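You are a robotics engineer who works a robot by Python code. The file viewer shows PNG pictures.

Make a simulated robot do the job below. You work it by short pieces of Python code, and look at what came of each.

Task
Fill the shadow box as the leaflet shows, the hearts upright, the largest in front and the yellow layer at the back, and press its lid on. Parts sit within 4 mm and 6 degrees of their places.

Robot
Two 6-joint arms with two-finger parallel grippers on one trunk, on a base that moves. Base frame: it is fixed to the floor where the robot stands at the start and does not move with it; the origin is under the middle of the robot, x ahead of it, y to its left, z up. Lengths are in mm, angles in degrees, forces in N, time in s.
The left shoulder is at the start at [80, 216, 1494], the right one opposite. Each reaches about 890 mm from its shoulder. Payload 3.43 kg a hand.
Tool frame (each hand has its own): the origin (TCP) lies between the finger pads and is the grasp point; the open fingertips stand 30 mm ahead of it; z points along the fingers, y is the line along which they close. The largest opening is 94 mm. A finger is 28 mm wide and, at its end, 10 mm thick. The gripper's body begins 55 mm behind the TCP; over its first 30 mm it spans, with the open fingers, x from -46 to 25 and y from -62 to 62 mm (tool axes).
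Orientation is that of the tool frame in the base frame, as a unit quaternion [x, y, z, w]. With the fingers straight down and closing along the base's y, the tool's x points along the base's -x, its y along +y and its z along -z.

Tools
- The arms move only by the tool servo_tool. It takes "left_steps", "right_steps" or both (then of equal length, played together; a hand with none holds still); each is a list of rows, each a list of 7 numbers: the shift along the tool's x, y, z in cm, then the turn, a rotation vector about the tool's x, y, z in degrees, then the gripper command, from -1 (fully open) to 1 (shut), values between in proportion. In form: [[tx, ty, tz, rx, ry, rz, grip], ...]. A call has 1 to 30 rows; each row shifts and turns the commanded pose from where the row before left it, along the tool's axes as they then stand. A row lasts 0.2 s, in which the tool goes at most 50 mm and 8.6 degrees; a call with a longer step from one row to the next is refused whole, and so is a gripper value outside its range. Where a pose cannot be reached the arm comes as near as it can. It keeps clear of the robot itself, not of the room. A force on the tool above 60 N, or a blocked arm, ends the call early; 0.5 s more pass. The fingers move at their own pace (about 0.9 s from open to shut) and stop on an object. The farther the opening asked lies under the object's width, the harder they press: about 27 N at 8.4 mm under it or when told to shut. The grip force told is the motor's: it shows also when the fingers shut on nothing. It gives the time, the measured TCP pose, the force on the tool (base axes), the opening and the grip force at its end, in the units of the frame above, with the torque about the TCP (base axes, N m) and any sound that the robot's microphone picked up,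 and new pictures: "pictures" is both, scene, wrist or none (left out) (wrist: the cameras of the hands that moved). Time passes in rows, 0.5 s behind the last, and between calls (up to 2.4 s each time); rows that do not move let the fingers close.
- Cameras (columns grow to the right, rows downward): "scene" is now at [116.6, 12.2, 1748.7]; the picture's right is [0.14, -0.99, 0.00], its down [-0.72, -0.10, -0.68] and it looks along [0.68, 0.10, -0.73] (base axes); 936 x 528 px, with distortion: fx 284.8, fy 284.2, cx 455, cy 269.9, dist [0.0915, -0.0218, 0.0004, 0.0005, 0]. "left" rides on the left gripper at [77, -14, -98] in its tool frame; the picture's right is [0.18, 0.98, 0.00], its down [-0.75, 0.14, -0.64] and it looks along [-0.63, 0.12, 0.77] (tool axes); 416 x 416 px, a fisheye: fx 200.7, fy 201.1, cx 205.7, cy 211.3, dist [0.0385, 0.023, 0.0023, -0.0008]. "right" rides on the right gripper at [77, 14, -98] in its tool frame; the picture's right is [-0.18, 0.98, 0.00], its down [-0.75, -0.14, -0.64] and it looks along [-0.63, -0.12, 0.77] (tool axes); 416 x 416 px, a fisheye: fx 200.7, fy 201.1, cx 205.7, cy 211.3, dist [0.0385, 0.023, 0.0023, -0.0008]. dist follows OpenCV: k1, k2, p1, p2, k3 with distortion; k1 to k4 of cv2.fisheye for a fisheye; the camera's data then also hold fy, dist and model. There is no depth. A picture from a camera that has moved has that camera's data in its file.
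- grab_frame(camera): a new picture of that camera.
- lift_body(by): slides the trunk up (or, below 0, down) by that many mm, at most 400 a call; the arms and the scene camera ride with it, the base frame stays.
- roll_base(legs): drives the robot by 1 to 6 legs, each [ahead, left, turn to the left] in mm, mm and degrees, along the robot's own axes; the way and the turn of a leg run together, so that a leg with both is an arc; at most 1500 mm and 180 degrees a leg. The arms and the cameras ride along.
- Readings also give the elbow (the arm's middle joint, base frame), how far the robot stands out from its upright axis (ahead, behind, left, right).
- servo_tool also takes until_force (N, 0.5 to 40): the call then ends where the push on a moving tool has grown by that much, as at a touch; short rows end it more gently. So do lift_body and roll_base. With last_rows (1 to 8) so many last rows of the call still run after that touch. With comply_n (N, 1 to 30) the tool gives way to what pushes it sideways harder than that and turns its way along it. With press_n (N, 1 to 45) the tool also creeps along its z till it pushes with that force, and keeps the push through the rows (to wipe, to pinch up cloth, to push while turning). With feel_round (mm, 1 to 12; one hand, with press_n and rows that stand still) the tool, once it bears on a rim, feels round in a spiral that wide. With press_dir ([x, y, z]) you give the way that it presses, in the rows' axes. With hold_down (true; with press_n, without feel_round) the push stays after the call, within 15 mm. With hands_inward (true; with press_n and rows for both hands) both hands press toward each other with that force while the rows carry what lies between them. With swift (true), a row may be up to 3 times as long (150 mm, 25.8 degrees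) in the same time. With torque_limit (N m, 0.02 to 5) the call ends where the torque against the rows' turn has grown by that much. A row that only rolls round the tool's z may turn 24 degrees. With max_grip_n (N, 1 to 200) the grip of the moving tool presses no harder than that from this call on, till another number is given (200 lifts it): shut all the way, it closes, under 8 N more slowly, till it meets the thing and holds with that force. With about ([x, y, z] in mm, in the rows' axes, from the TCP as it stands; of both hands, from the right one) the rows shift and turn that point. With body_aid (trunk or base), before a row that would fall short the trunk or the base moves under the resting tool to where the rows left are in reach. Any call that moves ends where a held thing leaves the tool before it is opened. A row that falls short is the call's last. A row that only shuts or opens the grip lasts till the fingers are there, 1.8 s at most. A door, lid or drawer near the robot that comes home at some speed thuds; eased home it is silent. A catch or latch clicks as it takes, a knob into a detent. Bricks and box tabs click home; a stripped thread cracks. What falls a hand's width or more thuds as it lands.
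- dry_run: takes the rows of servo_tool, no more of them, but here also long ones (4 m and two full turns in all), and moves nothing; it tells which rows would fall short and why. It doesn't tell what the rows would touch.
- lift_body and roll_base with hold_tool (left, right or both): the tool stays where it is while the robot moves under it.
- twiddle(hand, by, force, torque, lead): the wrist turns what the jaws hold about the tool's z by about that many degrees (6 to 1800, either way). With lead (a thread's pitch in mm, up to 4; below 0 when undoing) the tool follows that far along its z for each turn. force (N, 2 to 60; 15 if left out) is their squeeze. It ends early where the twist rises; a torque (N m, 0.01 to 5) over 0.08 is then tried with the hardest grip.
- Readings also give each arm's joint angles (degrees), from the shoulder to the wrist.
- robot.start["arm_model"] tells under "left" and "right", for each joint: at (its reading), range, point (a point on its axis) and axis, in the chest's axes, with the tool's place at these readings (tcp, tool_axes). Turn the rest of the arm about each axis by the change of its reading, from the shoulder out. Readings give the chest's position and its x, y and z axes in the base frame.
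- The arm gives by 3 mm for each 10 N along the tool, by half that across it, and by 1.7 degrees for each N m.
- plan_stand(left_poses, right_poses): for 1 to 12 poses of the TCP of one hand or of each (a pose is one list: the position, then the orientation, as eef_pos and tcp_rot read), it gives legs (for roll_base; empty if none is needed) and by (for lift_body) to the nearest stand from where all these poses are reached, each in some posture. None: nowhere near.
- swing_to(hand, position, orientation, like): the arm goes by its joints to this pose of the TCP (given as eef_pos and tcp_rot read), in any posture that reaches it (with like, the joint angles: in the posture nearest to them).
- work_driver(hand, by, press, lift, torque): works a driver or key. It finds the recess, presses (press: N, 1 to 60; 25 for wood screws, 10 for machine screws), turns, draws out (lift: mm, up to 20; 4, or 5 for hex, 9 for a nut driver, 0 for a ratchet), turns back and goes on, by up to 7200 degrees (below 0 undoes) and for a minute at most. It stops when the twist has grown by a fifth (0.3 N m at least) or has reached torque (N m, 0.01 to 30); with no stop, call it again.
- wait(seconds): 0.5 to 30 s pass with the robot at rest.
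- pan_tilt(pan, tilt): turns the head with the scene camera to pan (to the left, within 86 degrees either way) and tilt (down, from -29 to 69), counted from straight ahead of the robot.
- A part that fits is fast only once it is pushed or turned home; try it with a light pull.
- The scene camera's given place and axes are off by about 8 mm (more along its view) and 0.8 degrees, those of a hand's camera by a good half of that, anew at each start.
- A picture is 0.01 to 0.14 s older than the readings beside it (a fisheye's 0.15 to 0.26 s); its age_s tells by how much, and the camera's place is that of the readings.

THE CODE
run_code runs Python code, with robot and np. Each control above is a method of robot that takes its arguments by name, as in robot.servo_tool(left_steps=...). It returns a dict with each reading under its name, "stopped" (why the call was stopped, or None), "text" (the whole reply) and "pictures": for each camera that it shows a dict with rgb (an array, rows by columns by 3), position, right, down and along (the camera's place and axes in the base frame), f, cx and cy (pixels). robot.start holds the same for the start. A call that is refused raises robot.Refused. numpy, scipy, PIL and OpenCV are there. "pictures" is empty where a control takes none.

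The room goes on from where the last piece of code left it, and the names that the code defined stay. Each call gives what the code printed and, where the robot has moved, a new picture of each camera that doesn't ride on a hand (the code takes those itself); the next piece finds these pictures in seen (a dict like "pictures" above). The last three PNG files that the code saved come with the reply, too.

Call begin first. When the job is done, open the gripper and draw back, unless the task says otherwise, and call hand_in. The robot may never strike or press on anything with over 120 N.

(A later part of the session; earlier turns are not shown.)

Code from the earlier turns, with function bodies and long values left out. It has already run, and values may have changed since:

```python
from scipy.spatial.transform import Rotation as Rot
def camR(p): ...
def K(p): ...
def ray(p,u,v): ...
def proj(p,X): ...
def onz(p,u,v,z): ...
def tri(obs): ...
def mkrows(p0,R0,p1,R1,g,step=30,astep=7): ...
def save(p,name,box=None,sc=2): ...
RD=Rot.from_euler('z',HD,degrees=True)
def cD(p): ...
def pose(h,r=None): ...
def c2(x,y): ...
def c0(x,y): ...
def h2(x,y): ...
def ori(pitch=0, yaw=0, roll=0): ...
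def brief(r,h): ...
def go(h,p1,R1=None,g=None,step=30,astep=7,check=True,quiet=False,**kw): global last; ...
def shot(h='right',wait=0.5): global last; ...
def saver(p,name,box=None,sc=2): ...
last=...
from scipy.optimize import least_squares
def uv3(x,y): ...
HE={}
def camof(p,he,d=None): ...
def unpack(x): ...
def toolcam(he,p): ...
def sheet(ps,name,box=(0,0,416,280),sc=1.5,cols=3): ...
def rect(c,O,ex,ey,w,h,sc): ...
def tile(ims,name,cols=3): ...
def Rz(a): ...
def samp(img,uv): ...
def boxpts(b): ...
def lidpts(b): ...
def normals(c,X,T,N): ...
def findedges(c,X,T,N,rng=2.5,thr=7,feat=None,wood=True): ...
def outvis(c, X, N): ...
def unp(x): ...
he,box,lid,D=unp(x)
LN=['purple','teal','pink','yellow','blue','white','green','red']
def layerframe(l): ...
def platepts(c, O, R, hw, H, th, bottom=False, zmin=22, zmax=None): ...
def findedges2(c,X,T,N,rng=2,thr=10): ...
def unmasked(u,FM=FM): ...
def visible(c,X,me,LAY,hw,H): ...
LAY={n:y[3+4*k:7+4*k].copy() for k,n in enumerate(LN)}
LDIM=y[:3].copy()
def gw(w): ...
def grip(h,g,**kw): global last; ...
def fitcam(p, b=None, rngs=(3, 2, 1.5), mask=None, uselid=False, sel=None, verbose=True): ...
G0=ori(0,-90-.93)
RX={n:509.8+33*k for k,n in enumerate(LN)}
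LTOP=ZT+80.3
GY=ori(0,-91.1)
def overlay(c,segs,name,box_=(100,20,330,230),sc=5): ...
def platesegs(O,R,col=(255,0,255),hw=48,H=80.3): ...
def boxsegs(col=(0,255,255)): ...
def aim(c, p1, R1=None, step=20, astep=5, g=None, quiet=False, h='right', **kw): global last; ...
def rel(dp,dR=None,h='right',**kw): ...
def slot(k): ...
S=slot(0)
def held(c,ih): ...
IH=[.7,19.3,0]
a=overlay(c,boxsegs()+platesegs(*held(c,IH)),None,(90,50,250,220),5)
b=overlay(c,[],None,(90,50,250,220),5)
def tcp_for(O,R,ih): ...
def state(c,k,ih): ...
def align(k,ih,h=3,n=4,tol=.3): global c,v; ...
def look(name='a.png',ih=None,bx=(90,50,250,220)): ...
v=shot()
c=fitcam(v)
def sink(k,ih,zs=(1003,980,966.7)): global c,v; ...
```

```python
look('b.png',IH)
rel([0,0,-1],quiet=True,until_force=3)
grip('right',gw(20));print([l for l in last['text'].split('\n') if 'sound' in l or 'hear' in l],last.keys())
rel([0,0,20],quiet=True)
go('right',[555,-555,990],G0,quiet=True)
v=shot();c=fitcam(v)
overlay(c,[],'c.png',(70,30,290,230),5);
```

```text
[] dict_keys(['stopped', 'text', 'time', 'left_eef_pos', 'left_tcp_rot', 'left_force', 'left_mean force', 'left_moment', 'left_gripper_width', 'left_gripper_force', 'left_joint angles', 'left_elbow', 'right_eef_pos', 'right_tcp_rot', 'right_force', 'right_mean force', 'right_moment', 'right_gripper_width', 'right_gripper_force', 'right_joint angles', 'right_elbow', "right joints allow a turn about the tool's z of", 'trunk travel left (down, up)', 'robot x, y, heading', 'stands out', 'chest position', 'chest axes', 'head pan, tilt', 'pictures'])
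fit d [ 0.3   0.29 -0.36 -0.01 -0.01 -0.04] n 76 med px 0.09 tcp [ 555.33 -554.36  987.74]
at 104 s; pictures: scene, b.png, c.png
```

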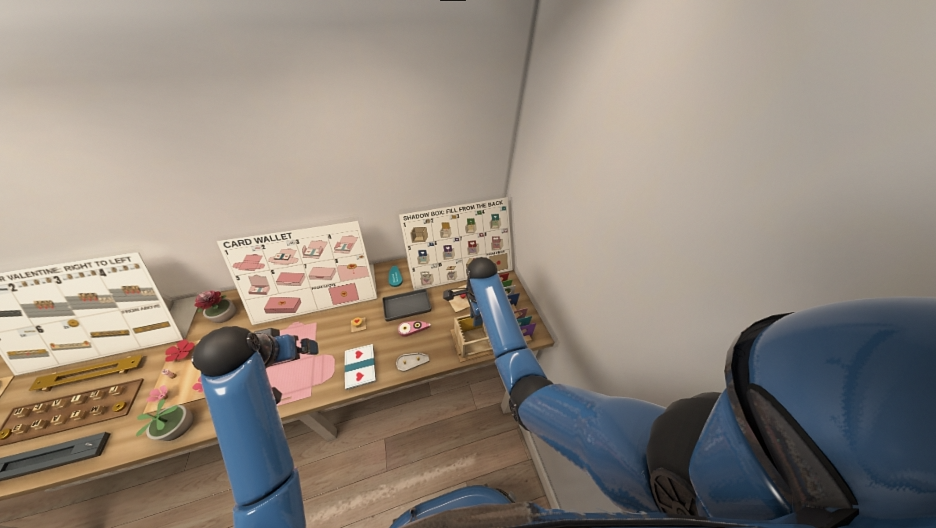

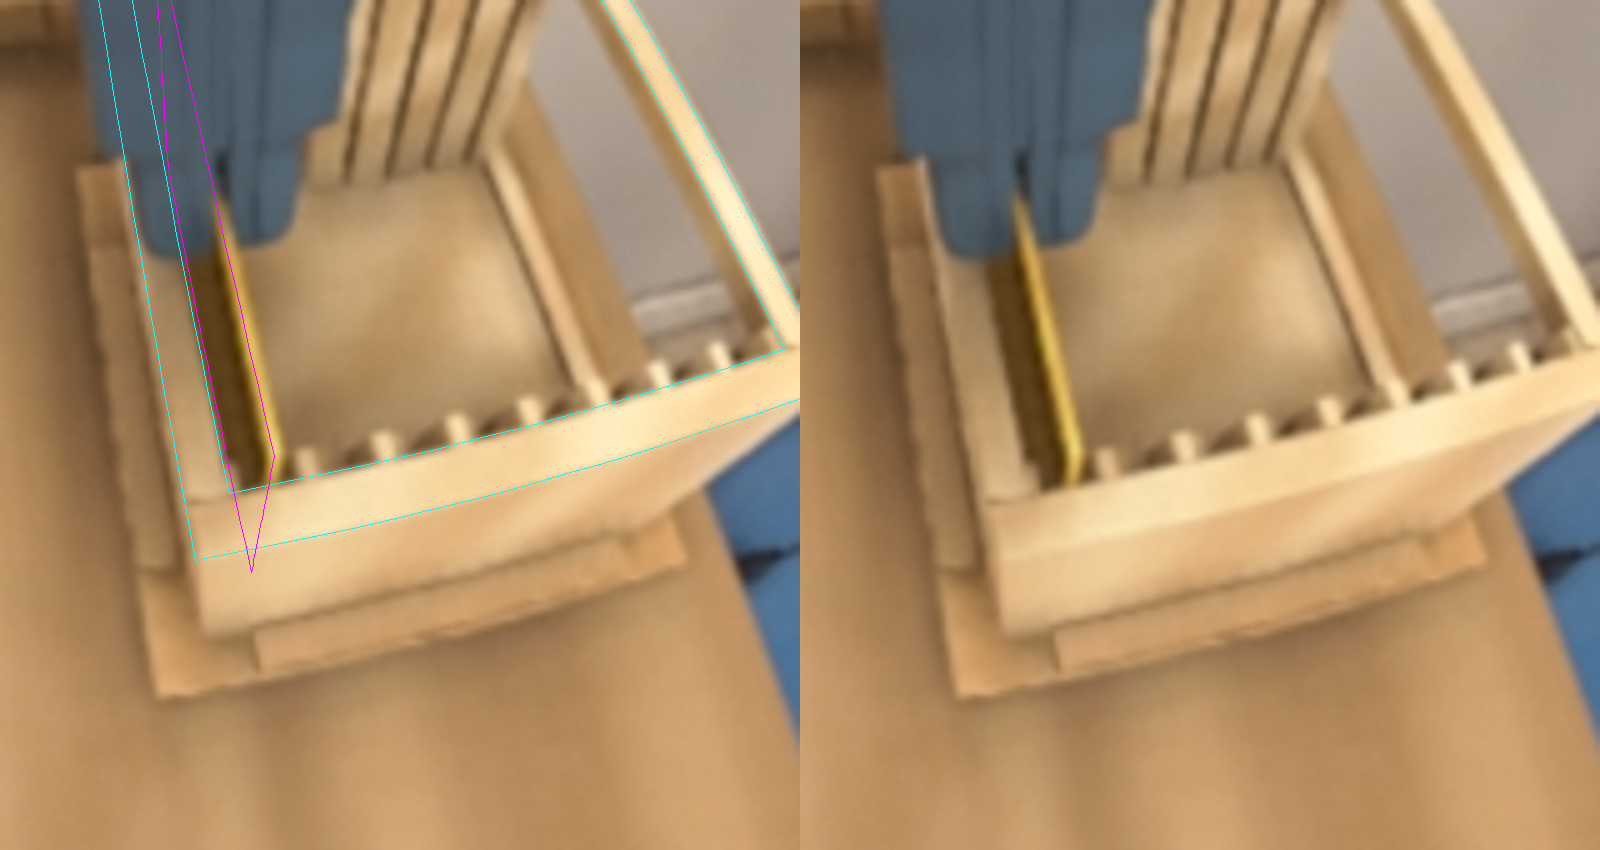

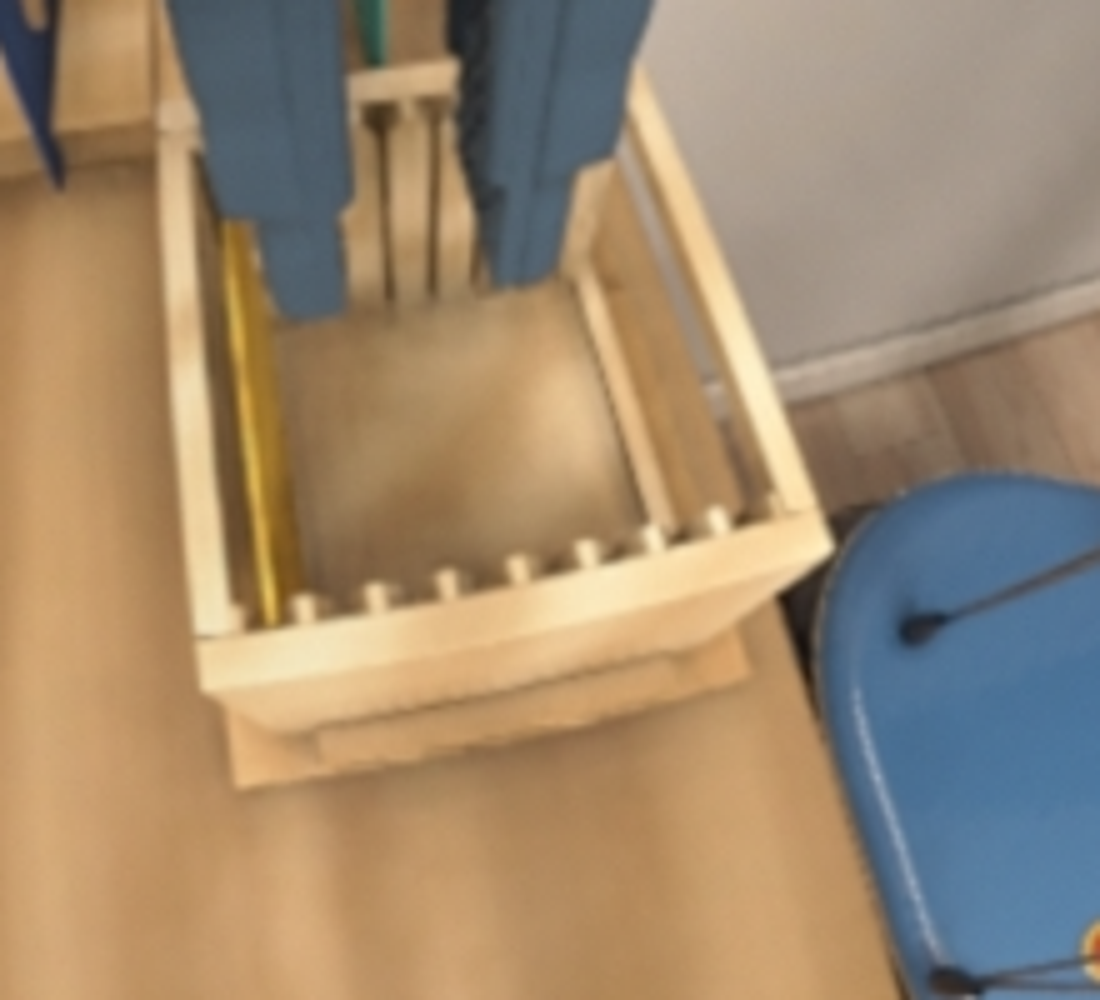

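```python
def roll(a):
    global last
    last=robot.roll_base(legs=[[a,0,0]]);print('roll',last['stopped'],RD.inv().apply([*last['robot x, y, heading'][:2],0]),last['robot x, y, heading'][2]);last=robot.wait(seconds=1)
INRACK=set(LN)-{'yellow'}
def fitrack(p,skip=None,rngs=(4,2.5,1.5),verbose=True):
    # camera against box rim, lid and the layers still in the rack
    X,T,N=[np.r_[a,b] for a,b in zip(boxpts(box),lidpts(lid))];d=np.zeros(6)
    LY={n:LAY[n] for n in INRACK}
    for rng in rngs:
        c=camof(p,HE['right'],d);ok,u,n=findedges(c,X,T,N,rng);ok[-40:]&=outvis(c,X,N)[-40:]
        XX,U,NN,SG=[X[ok]],[u[ok]],[n[ok]],[np.full(ok.sum(),.3)]
        for m in INRACK:
            if m==skip: continue
            Xl,Tl,Nl=platepts(c,*layerframe(LAY[m]),*LDIM);ok,u,n=findedges2(c,Xl,Tl,Nl,rng)
            ok&=visible(c,Xl,m,LY,*LDIM[:2])&~((u[:,1]>160)&(u[:,0]>150)&(u[:,0]<265))
            XX.append(Xl[ok]);U.append(u[ok]);NN.append(n[ok]);SG.append(np.full(ok.sum(),.6))
        XX,U,NN,SG=map(np.concatenate,(XX,U,NN,SG))
        def res(d):
            e=np.sum((proj(camof(p,HE['right'],d),XX)-U)*NN,1)/SG/max(1,rng/2)
            return np.r_[d/[2,2,1.,.08,.08,.12],np.sign(e)*np.sqrt(np.log1p(e*e))*.7]
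        so=least_squares(res,d,max_nfev=15);d=so.x
    c=camof(p,HE['right'],d);c['d']=d
    if verbose: print('rackfit d',d,'n',len(XX),'med %.2f'%(np.median(np.abs(so.fun[6:]))/.7),'tcp',c['tcp'])
    return c
def racksegs(): return boxsegs()+sum([platesegs(*layerframe(LAY[n])) for n in INRACK],[])
def over(n):
    global c,v
    go('right',[RX[n],LAY[n][1],990],GY,g=gw(20),quiet=True)
    go('right',[RX[n],LAY[n][1],964],GY,step=13,quiet=True)
    v=shot();c=fitrack(v)
go('right',[560,-560,1005],G0,quiet=True)
roll(130)
over('green');brief(last,'right')
overlay(c,racksegs(),'a.png',(40,0,380,230),4);
```

```text
roll None [ 133.14 -331.96    0.  ] 47.7
rackfit d [-0.07  1.34 -0.49  0.03 -0.02 -0.05] n 161 med 0.46 tcp [ 705.44 -701.11  966.41]
t 111.1 stop None pos [ 705.51 -702.45  966.9 ] z [0.002, 0.007, -1.0] y [1.0, -0.02, 0.002] F [-0.1 -0.3 -0.6] w 20.7 0.0 j [16.8, 27.2, 0.0, 66.4, 0.4, -93.7, 74.1]
at 111 s; pictures: scene, a.png
```

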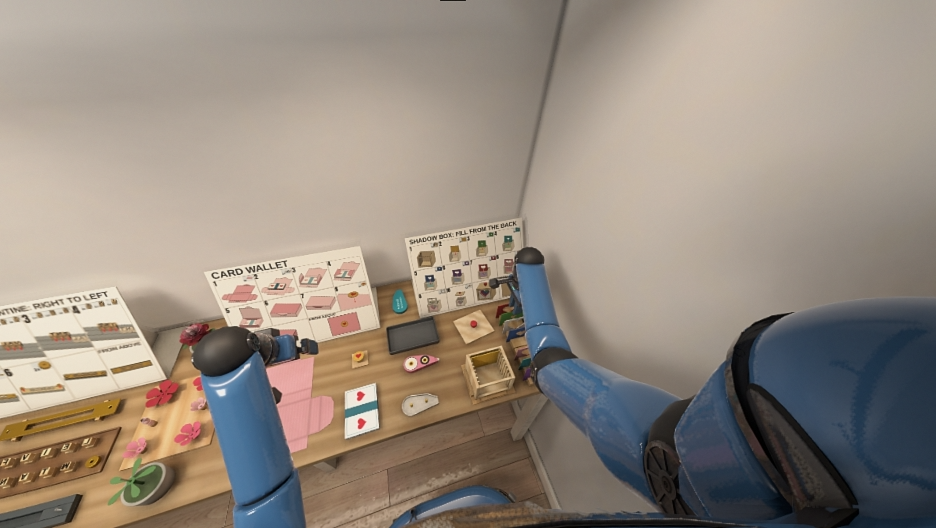

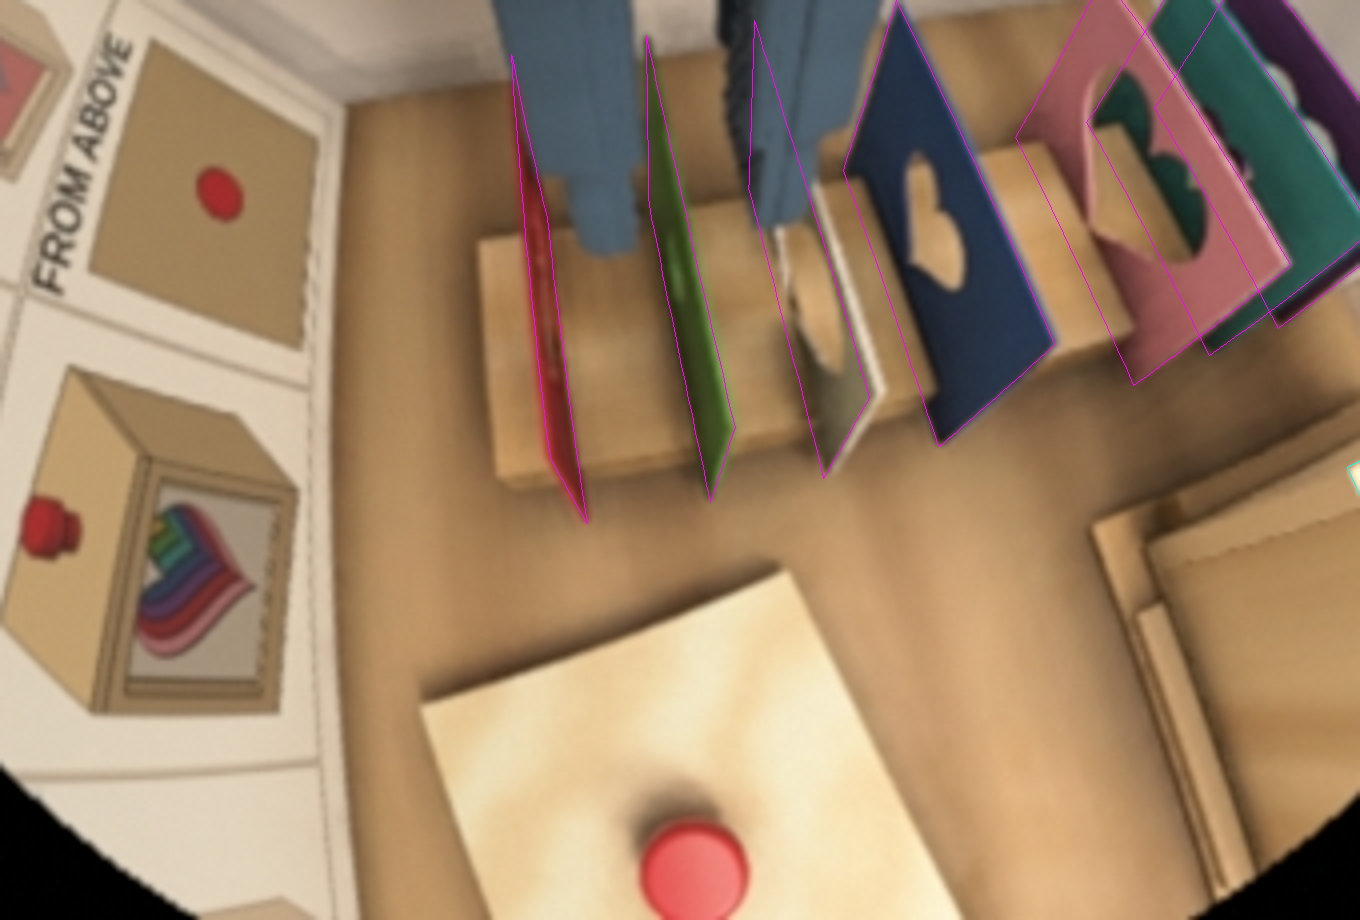

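```python
def take(n):
    global c,v,IH
    r=aim(c,[RX[n]-.2,LAY[n][1],LTOP+20.5],GY,step=5,until_force=4,quiet=True)
    assert not r['stopped']
    v=shot();c1=fitrack(v)
    if abs(c1['tcp'][0]-RX[n])>1.0:
        aim(c1,[RX[n]-.2,*c1['tcp'][1:]],None,quiet=True);v=shot();c1=fitrack(v)
    grip('right',1.0);brief(last,'right')
    v=shot();c=fitrack(v,skip=n)
    top=np.array([c['tcp'][0],LAY[n][1],LTOP]);t=c['R'].inv().apply(top-(c['tcp']+c1['tcp'])/2)
    dn=c['R'].inv().apply([0,0,-1])
    IH=[t[0],t[2],.7*np.degrees(dn[0])];print('in hand',np.array(IH))
    r=rel([0,0,26],step=6,until_force=5,quiet=True);assert not r['stopped']
    p,_=pose('right');rel([0,0,1046-p[2]],step=25,quiet=True)
    INRACK.discard(n)
def toslot(k):
    global c,v
    go('right',slot(k)+[0,0,110],G0,step=25,quiet=True)
    v=shot();c=fitcam(v);state(c,k,IH)
take('green')
roll(-130)
toslot(1);look('a.png',IH)
```

```text
rackfit d [-0.65 -0.76 -0.35  0.04 -0.03  0.04] n 140 med 0.60 tcp [ 707.72 -702.66  944.95]
t 113.7 stop None pos [ 708.06 -702.3   945.7 ] z [0.006, -0.004, -1.0] y [1.0, -0.022, 0.006] F [0.1 0.3 0.7] w 1.4 26.5 j [16.7, 27.9, 0.0, 61.6, -0.1, -89.1, 74.1]
rackfit d [-0.31 -0.51 -0.29  0.05 -0.02  0.07] n 129 med 0.54 tcp [ 707.76 -702.81  945.41]
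in hand [ 0.14 20.88  0.13]
roll None [   1.69 -332.21    0.  ] 47.9
fit d [ 0.23 -0.83 -0.17 -0.01 -0.   -0.06] n 79 med px 0.09 tcp [ 572.55 -551.25 1045.33]
  layer bottom vs slot [-2.15 -0.26  9.24] rot [ 0.37 -0.02 -0.19] F [-0.8  0.3 -0.1] M [ 0.01 -0.02 -0.01]
at 122 s; pictures: scene, a.png
```

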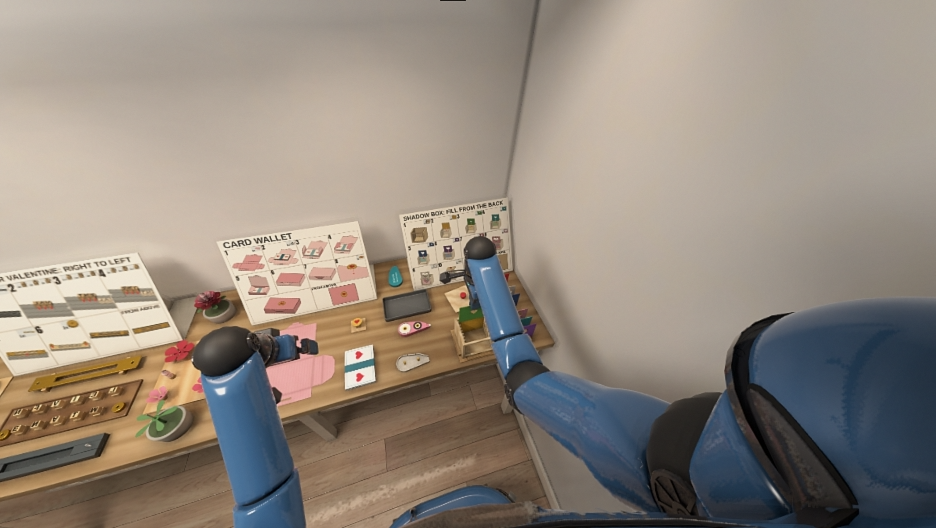

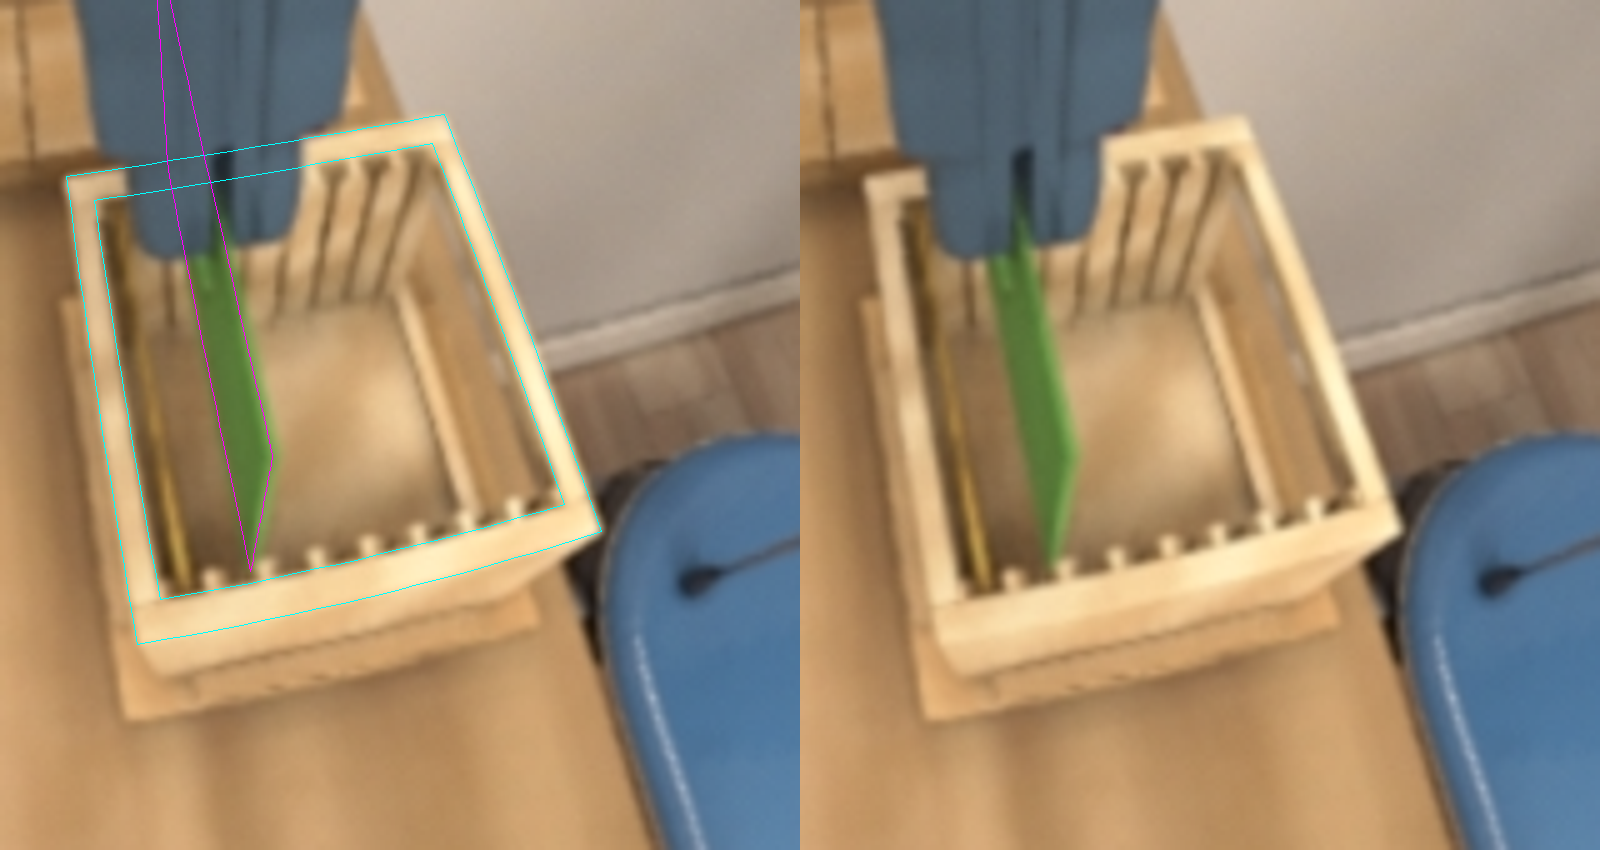

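```python
def align(k,ih,h=3,n=7,tol=.25):
    global c,v
    for i in range(n):
        e,a=(Rz(box[3]).inv().apply(held(c,ih)[0]-slot(k)),(Rz(box[3]).inv()*held(c,ih)[1]).as_rotvec(degrees=True))
        R=c['R'] if np.abs(a).max()<.33 else Rot.from_rotvec(-.8*a,degrees=True)*c['R']
        p=tcp_for(slot(k)+[0,0,h],R,ih);gain=1 if i==0 else .7
        p[:2]=c['tcp'][:2]+gain*(p[:2]-c['tcp'][:2])
        aim(c,p,R,quiet=True,step=8)
        v=shot();c=fitcam(v,verbose=False);e,a=state(c,k,ih)
        if abs(e[1])<tol and abs(e[0])<.8 and np.abs(a).max()<.45: return True
    return abs(e[1])<.5 and abs(e[0])<1.2
def insert(k):
    global c,v
    if not align(k,IH): print('not aligned');return False
    r=rel([0,0,-10],step=1.5,until_force=2,quiet=True)
    v=shot();c=fitcam(v,verbose=False);state(c,k,IH)
    if r['stopped']: look('a.png',IH);return False
    if not sink(k,IH,(1003,980,966.3)): look('a.png',IH);return False
    look('a.png',IH)
    return True
def release():
    global c,v
    grip('right',gw(20));rel([0,0,20],quiet=True)
    go('right',[545,-560,1000],G0,quiet=True)
    v=shot();c=fitcam(v);overlay(c,[],'c.png',(70,30,290,230),4)
if insert(1): release()
```

```text
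layer bottom vs slot [-1.04  0.1   3.24] rot [-0.18  0.13 -0.18] F [-0.3  0.   0. ] M [ 0.01 -0.01  0.02]
  layer bottom vs slot [ 0.4  -0.14  2.99] rot [-0.17  0.13 -0.19] F [ 0.5 -0.5  0. ] M [ 0.07  0.03 -0.02]
  layer bottom vs slot [ 0.75  0.1  -6.39] rot [-0.17  0.12 -0.18] F [ 0.7 -0.3 -1.4] M [0. 0. 0.]
  layer bottom vs slot [  0.82  -0.76 -33.23] rot [-0.16  0.14 -0.08] F [ 0.1 -0.2 -0.1] M [-0.01  0.02 -0.01]
  layer bottom vs slot [ -0.13  -0.06 -55.91] rot [-0.17  0.14 -0.08] F [-0.2 -0.3  0.1] M [-0.03 -0.01 -0.01]
  layer bottom vs slot [ -0.32  -0.81 -70.27] rot [-0.16  0.14 -0.07] F [-0.1  0.4 -1.2] M [-0.02 -0.03 -0.02]
fit d [ 0.03 -1.42 -0.16 -0.02 -0.    0.06] n 78 med px 0.08 tcp [ 543.27 -560.6  1000.44]
at 136 s; pictures: scene, a.png, c.png
```

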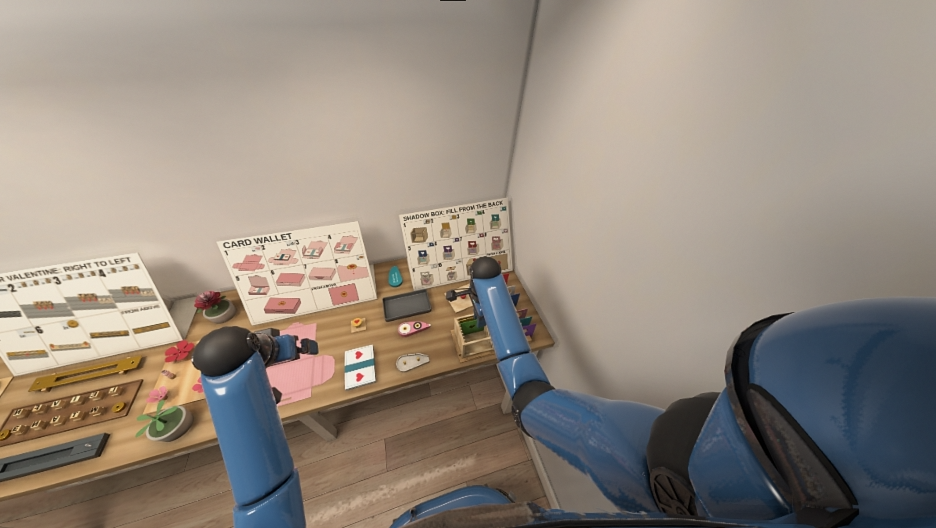

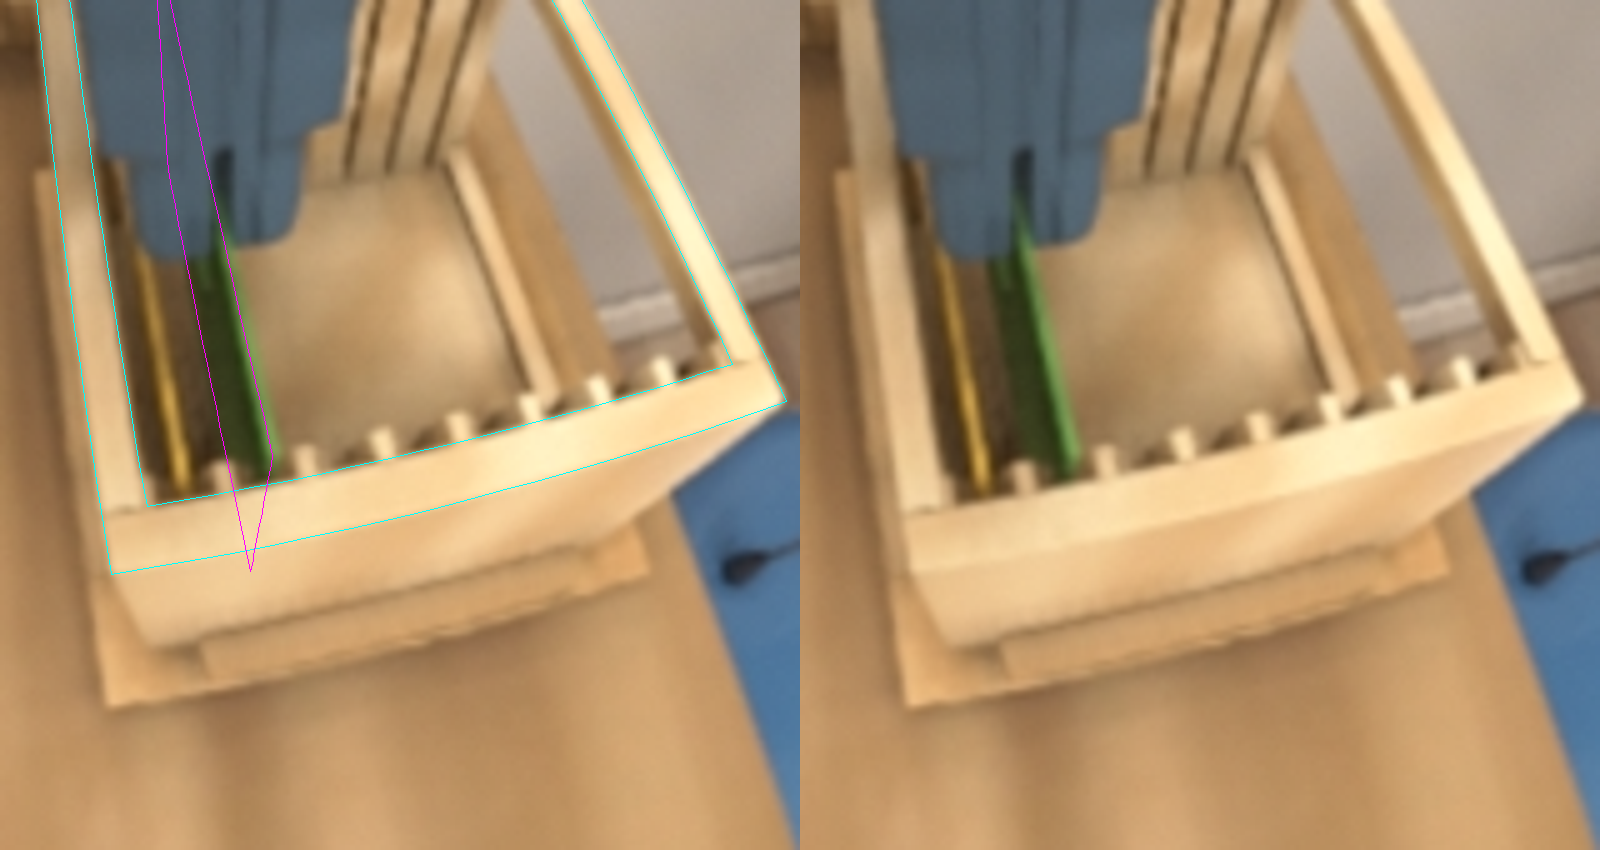

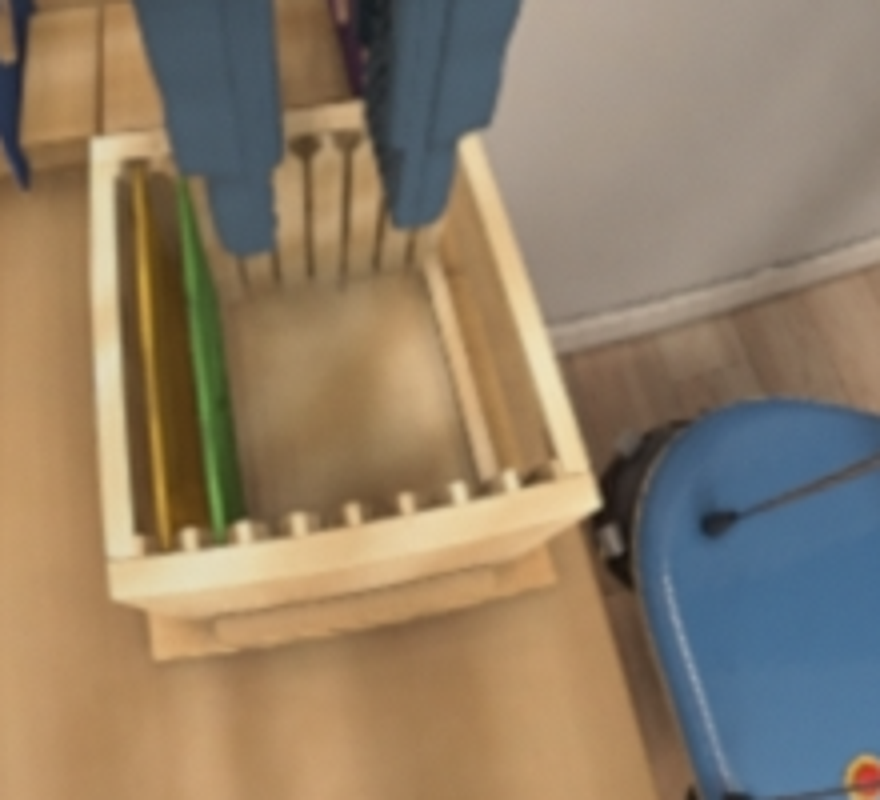

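```python
over('teal');overlay(c,racksegs(),'b.png',(40,0,380,230),3)
take('teal');toslot(2);look('a.png',IH)
```

```text
rackfit d [-0.18  0.04 -0.86  0.06  0.05  0.13] n 144 med 0.50 tcp [ 543.35 -701.71  963.74]
rackfit d [-0.89 -0.13 -0.84  0.04  0.03  0.14] n 126 med 0.51 tcp [ 543.08 -698.78  944.76]
t 141.8 stop None pos [ 543.69 -698.64  945.  ] z [0.003, -0.001, -1.0] y [1.0, -0.02, 0.003] F [-0.3  0.2  0.1] w 0.9 27.2 j [17.7, 21.5, 0.0, 71.6, 0.0, -92.9, 73.2]
rackfit d [-0.95 -0.21 -0.82  0.03  0.04  0.03] n 119 med 0.44 tcp [ 542.82 -698.79  944.28]
in hand [-0.96 20.22  0.03]
fit d [-0.87 -0.68 -0.43 -0.    0.01  0.08] n 82 med px 0.10 tcp [ 563.95 -551.12 1044.57]
  layer bottom vs slot [ 0.44 -2.08  9.14] rot [-0.04 -0.14 -0.16] F [-0.6 -0.2  0.2] M [ 0.01 -0.   -0.04]
at 147 s; pictures: scene, b.png, a.png
```

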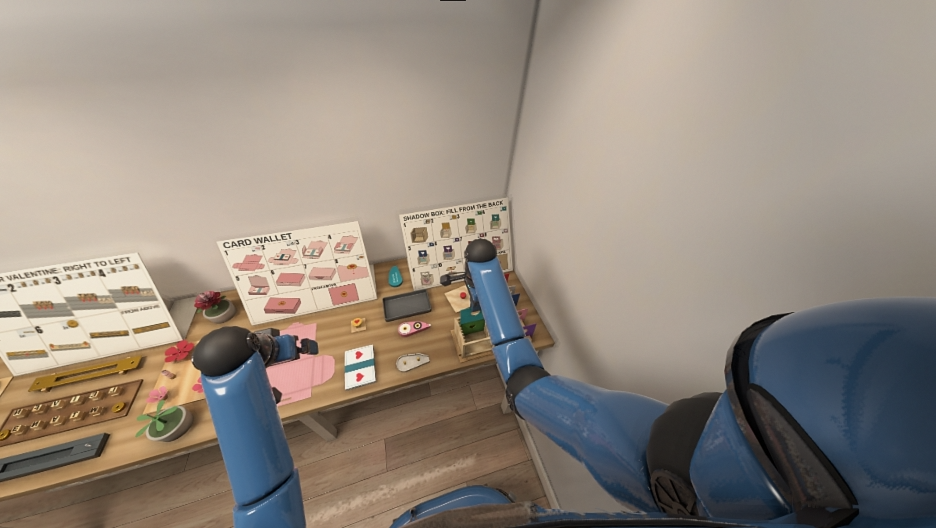

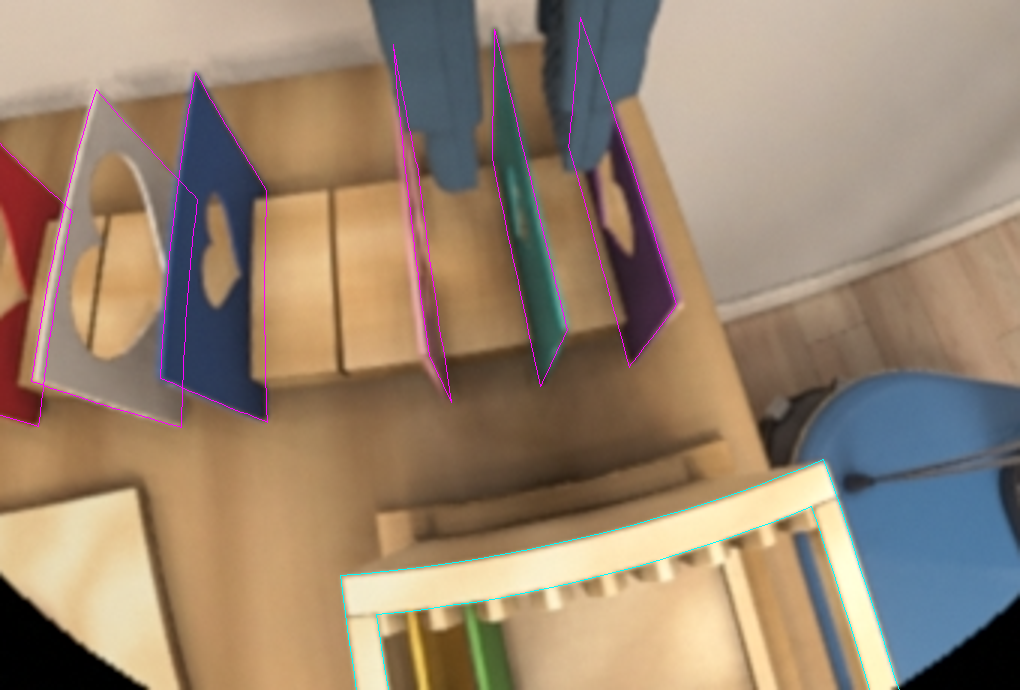

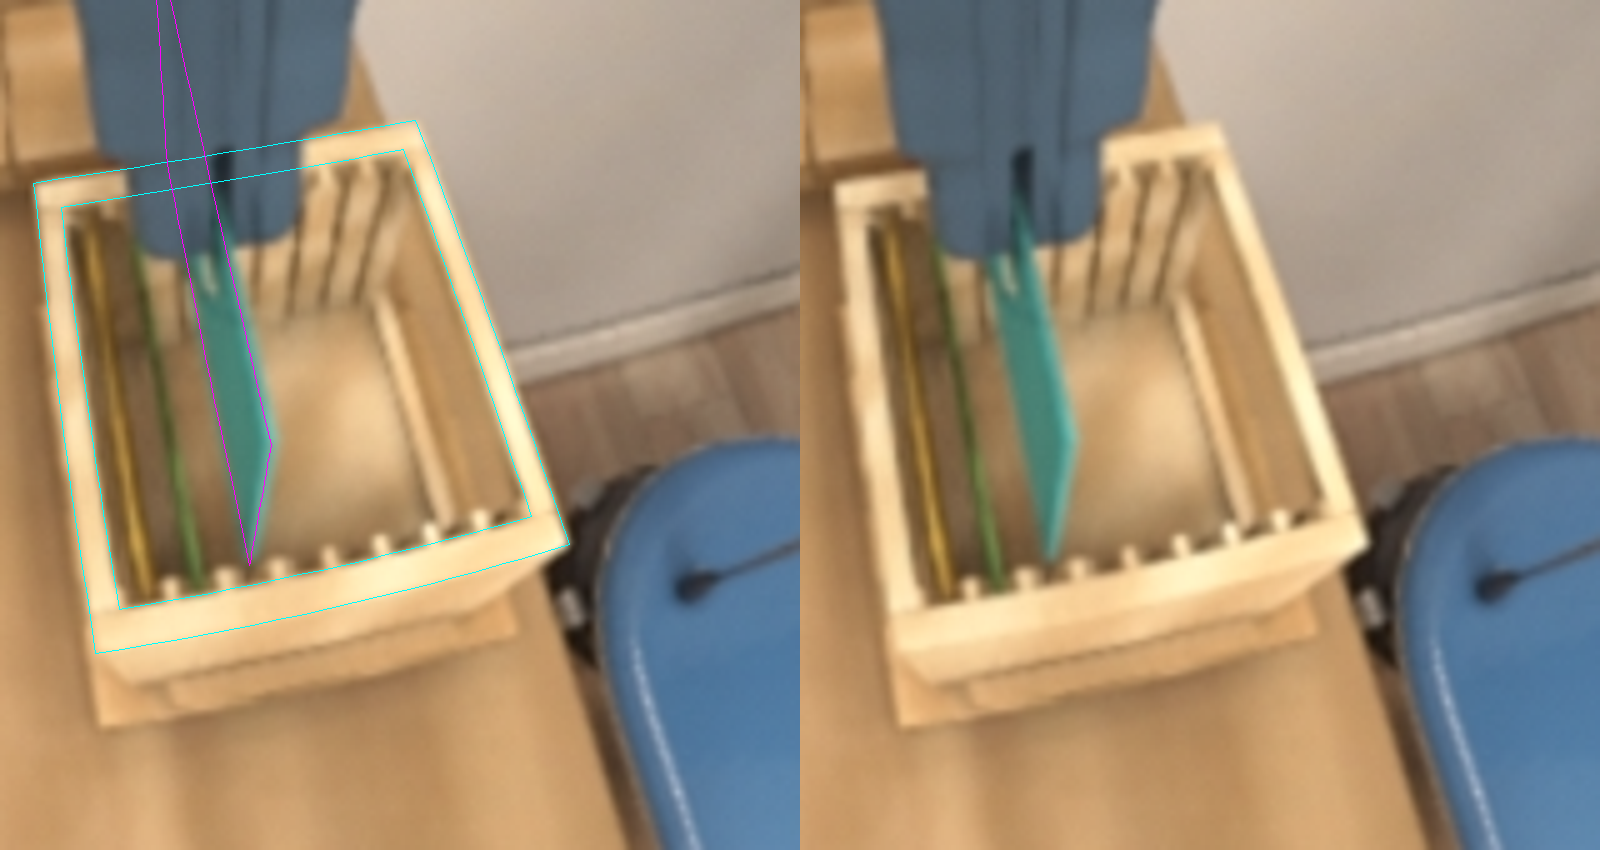

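```python
if insert(2):
    release()
    roll(80);over('blue');take('blue');roll(-80);toslot(3);look('b.png',IH)
```

```text
layer bottom vs slot [0.24 0.31 3.69] rot [-0.04 -0.14 -0.15] F [ 0.4 -0.2  0.7] M [-0.03  0.01  0.01]
  layer bottom vs slot [-0.18 -0.69  2.5 ] rot [-0.05 -0.14 -0.17] F [ 0.6 -0.2 -0.1] M [ 0.    0.   -0.03]
  layer bottom vs slot [-0.26 -0.01  3.59] rot [-0.04 -0.15 -0.16] F [-0.  -1.6 -0.3] M [0.02 0.02 0.02]
  layer bottom vs slot [-0.44 -0.37 -6.11] rot [-0.04 -0.15 -0.15] F [0.7 0.4 0.5] M [-0.   -0.01  0.01]
  layer bottom vs slot [  0.06   0.52 -33.88] rot [-0.04 -0.14 -0.13] F [ 0.1 -0.   0.5] M [ 0.01 -0.   -0.03]
  layer bottom vs slot [  0.64   0.33 -54.53] rot [-0.03 -0.14 -0.14] F [-0.4 -0.1 -0.3] M [-0.   -0.03  0.01]
  layer bottom vs slot [  0.17  -0.16 -68.54] rot [-0.03 -0.15 -0.14] F [ 0.3 -0.6 -0.2] M [-0.03  0.02 -0.01]
fit d [ 2.18 -0.62 -0.77 -0.02 -0.01  0.06] n 76 med px 0.09 tcp [ 545.76 -561.24  999.43]
roll None [  85.69 -331.94    0.  ] 48.0
rackfit d [-0.08 -0.5   0.27  0.03  0.02 -0.07] n 142 med 0.46 tcp [ 640.68 -702.06  961.27]
rackfit d [ 1.58 -0.18  0.18  0.04  0.03 -0.09] n 132 med 0.46 tcp [ 640.92 -701.94  944.58]
t 171.0 stop None pos [ 639.76 -701.79  945.1 ] z [0.003, -0.001, -1.0] y [1.0, -0.025, 0.003] F [-0.1 -0.1  0. ] w 1.3 27.0 j [17.6, 24.3, 0.0, 67.4, 0.0, -91.5, 73.7]
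rackfit d [ 1.66 -0.26  0.18  0.04  0.03 -0.07] n 123 med 0.45 tcp [ 641.41 -702.05  945.28]
in hand [ 0.3  20.63  0.02]
roll None [   3.64 -330.19    0.  ] 48.0
fit d [ 0.15 -0.62 -0.97  0.01  0.    0.12] n 78 med px 0.12 tcp [ 552.21 -549.87 1045.83]
  layer bottom vs slot [-0.22  0.06  9.99] rot [-0.15 -0.19 -0.12] F [-0.4  0.7  0.6] M [ 0.01 -0.    0.02]
at 179 s; pictures: scene, a.png, c.png, b.png
```

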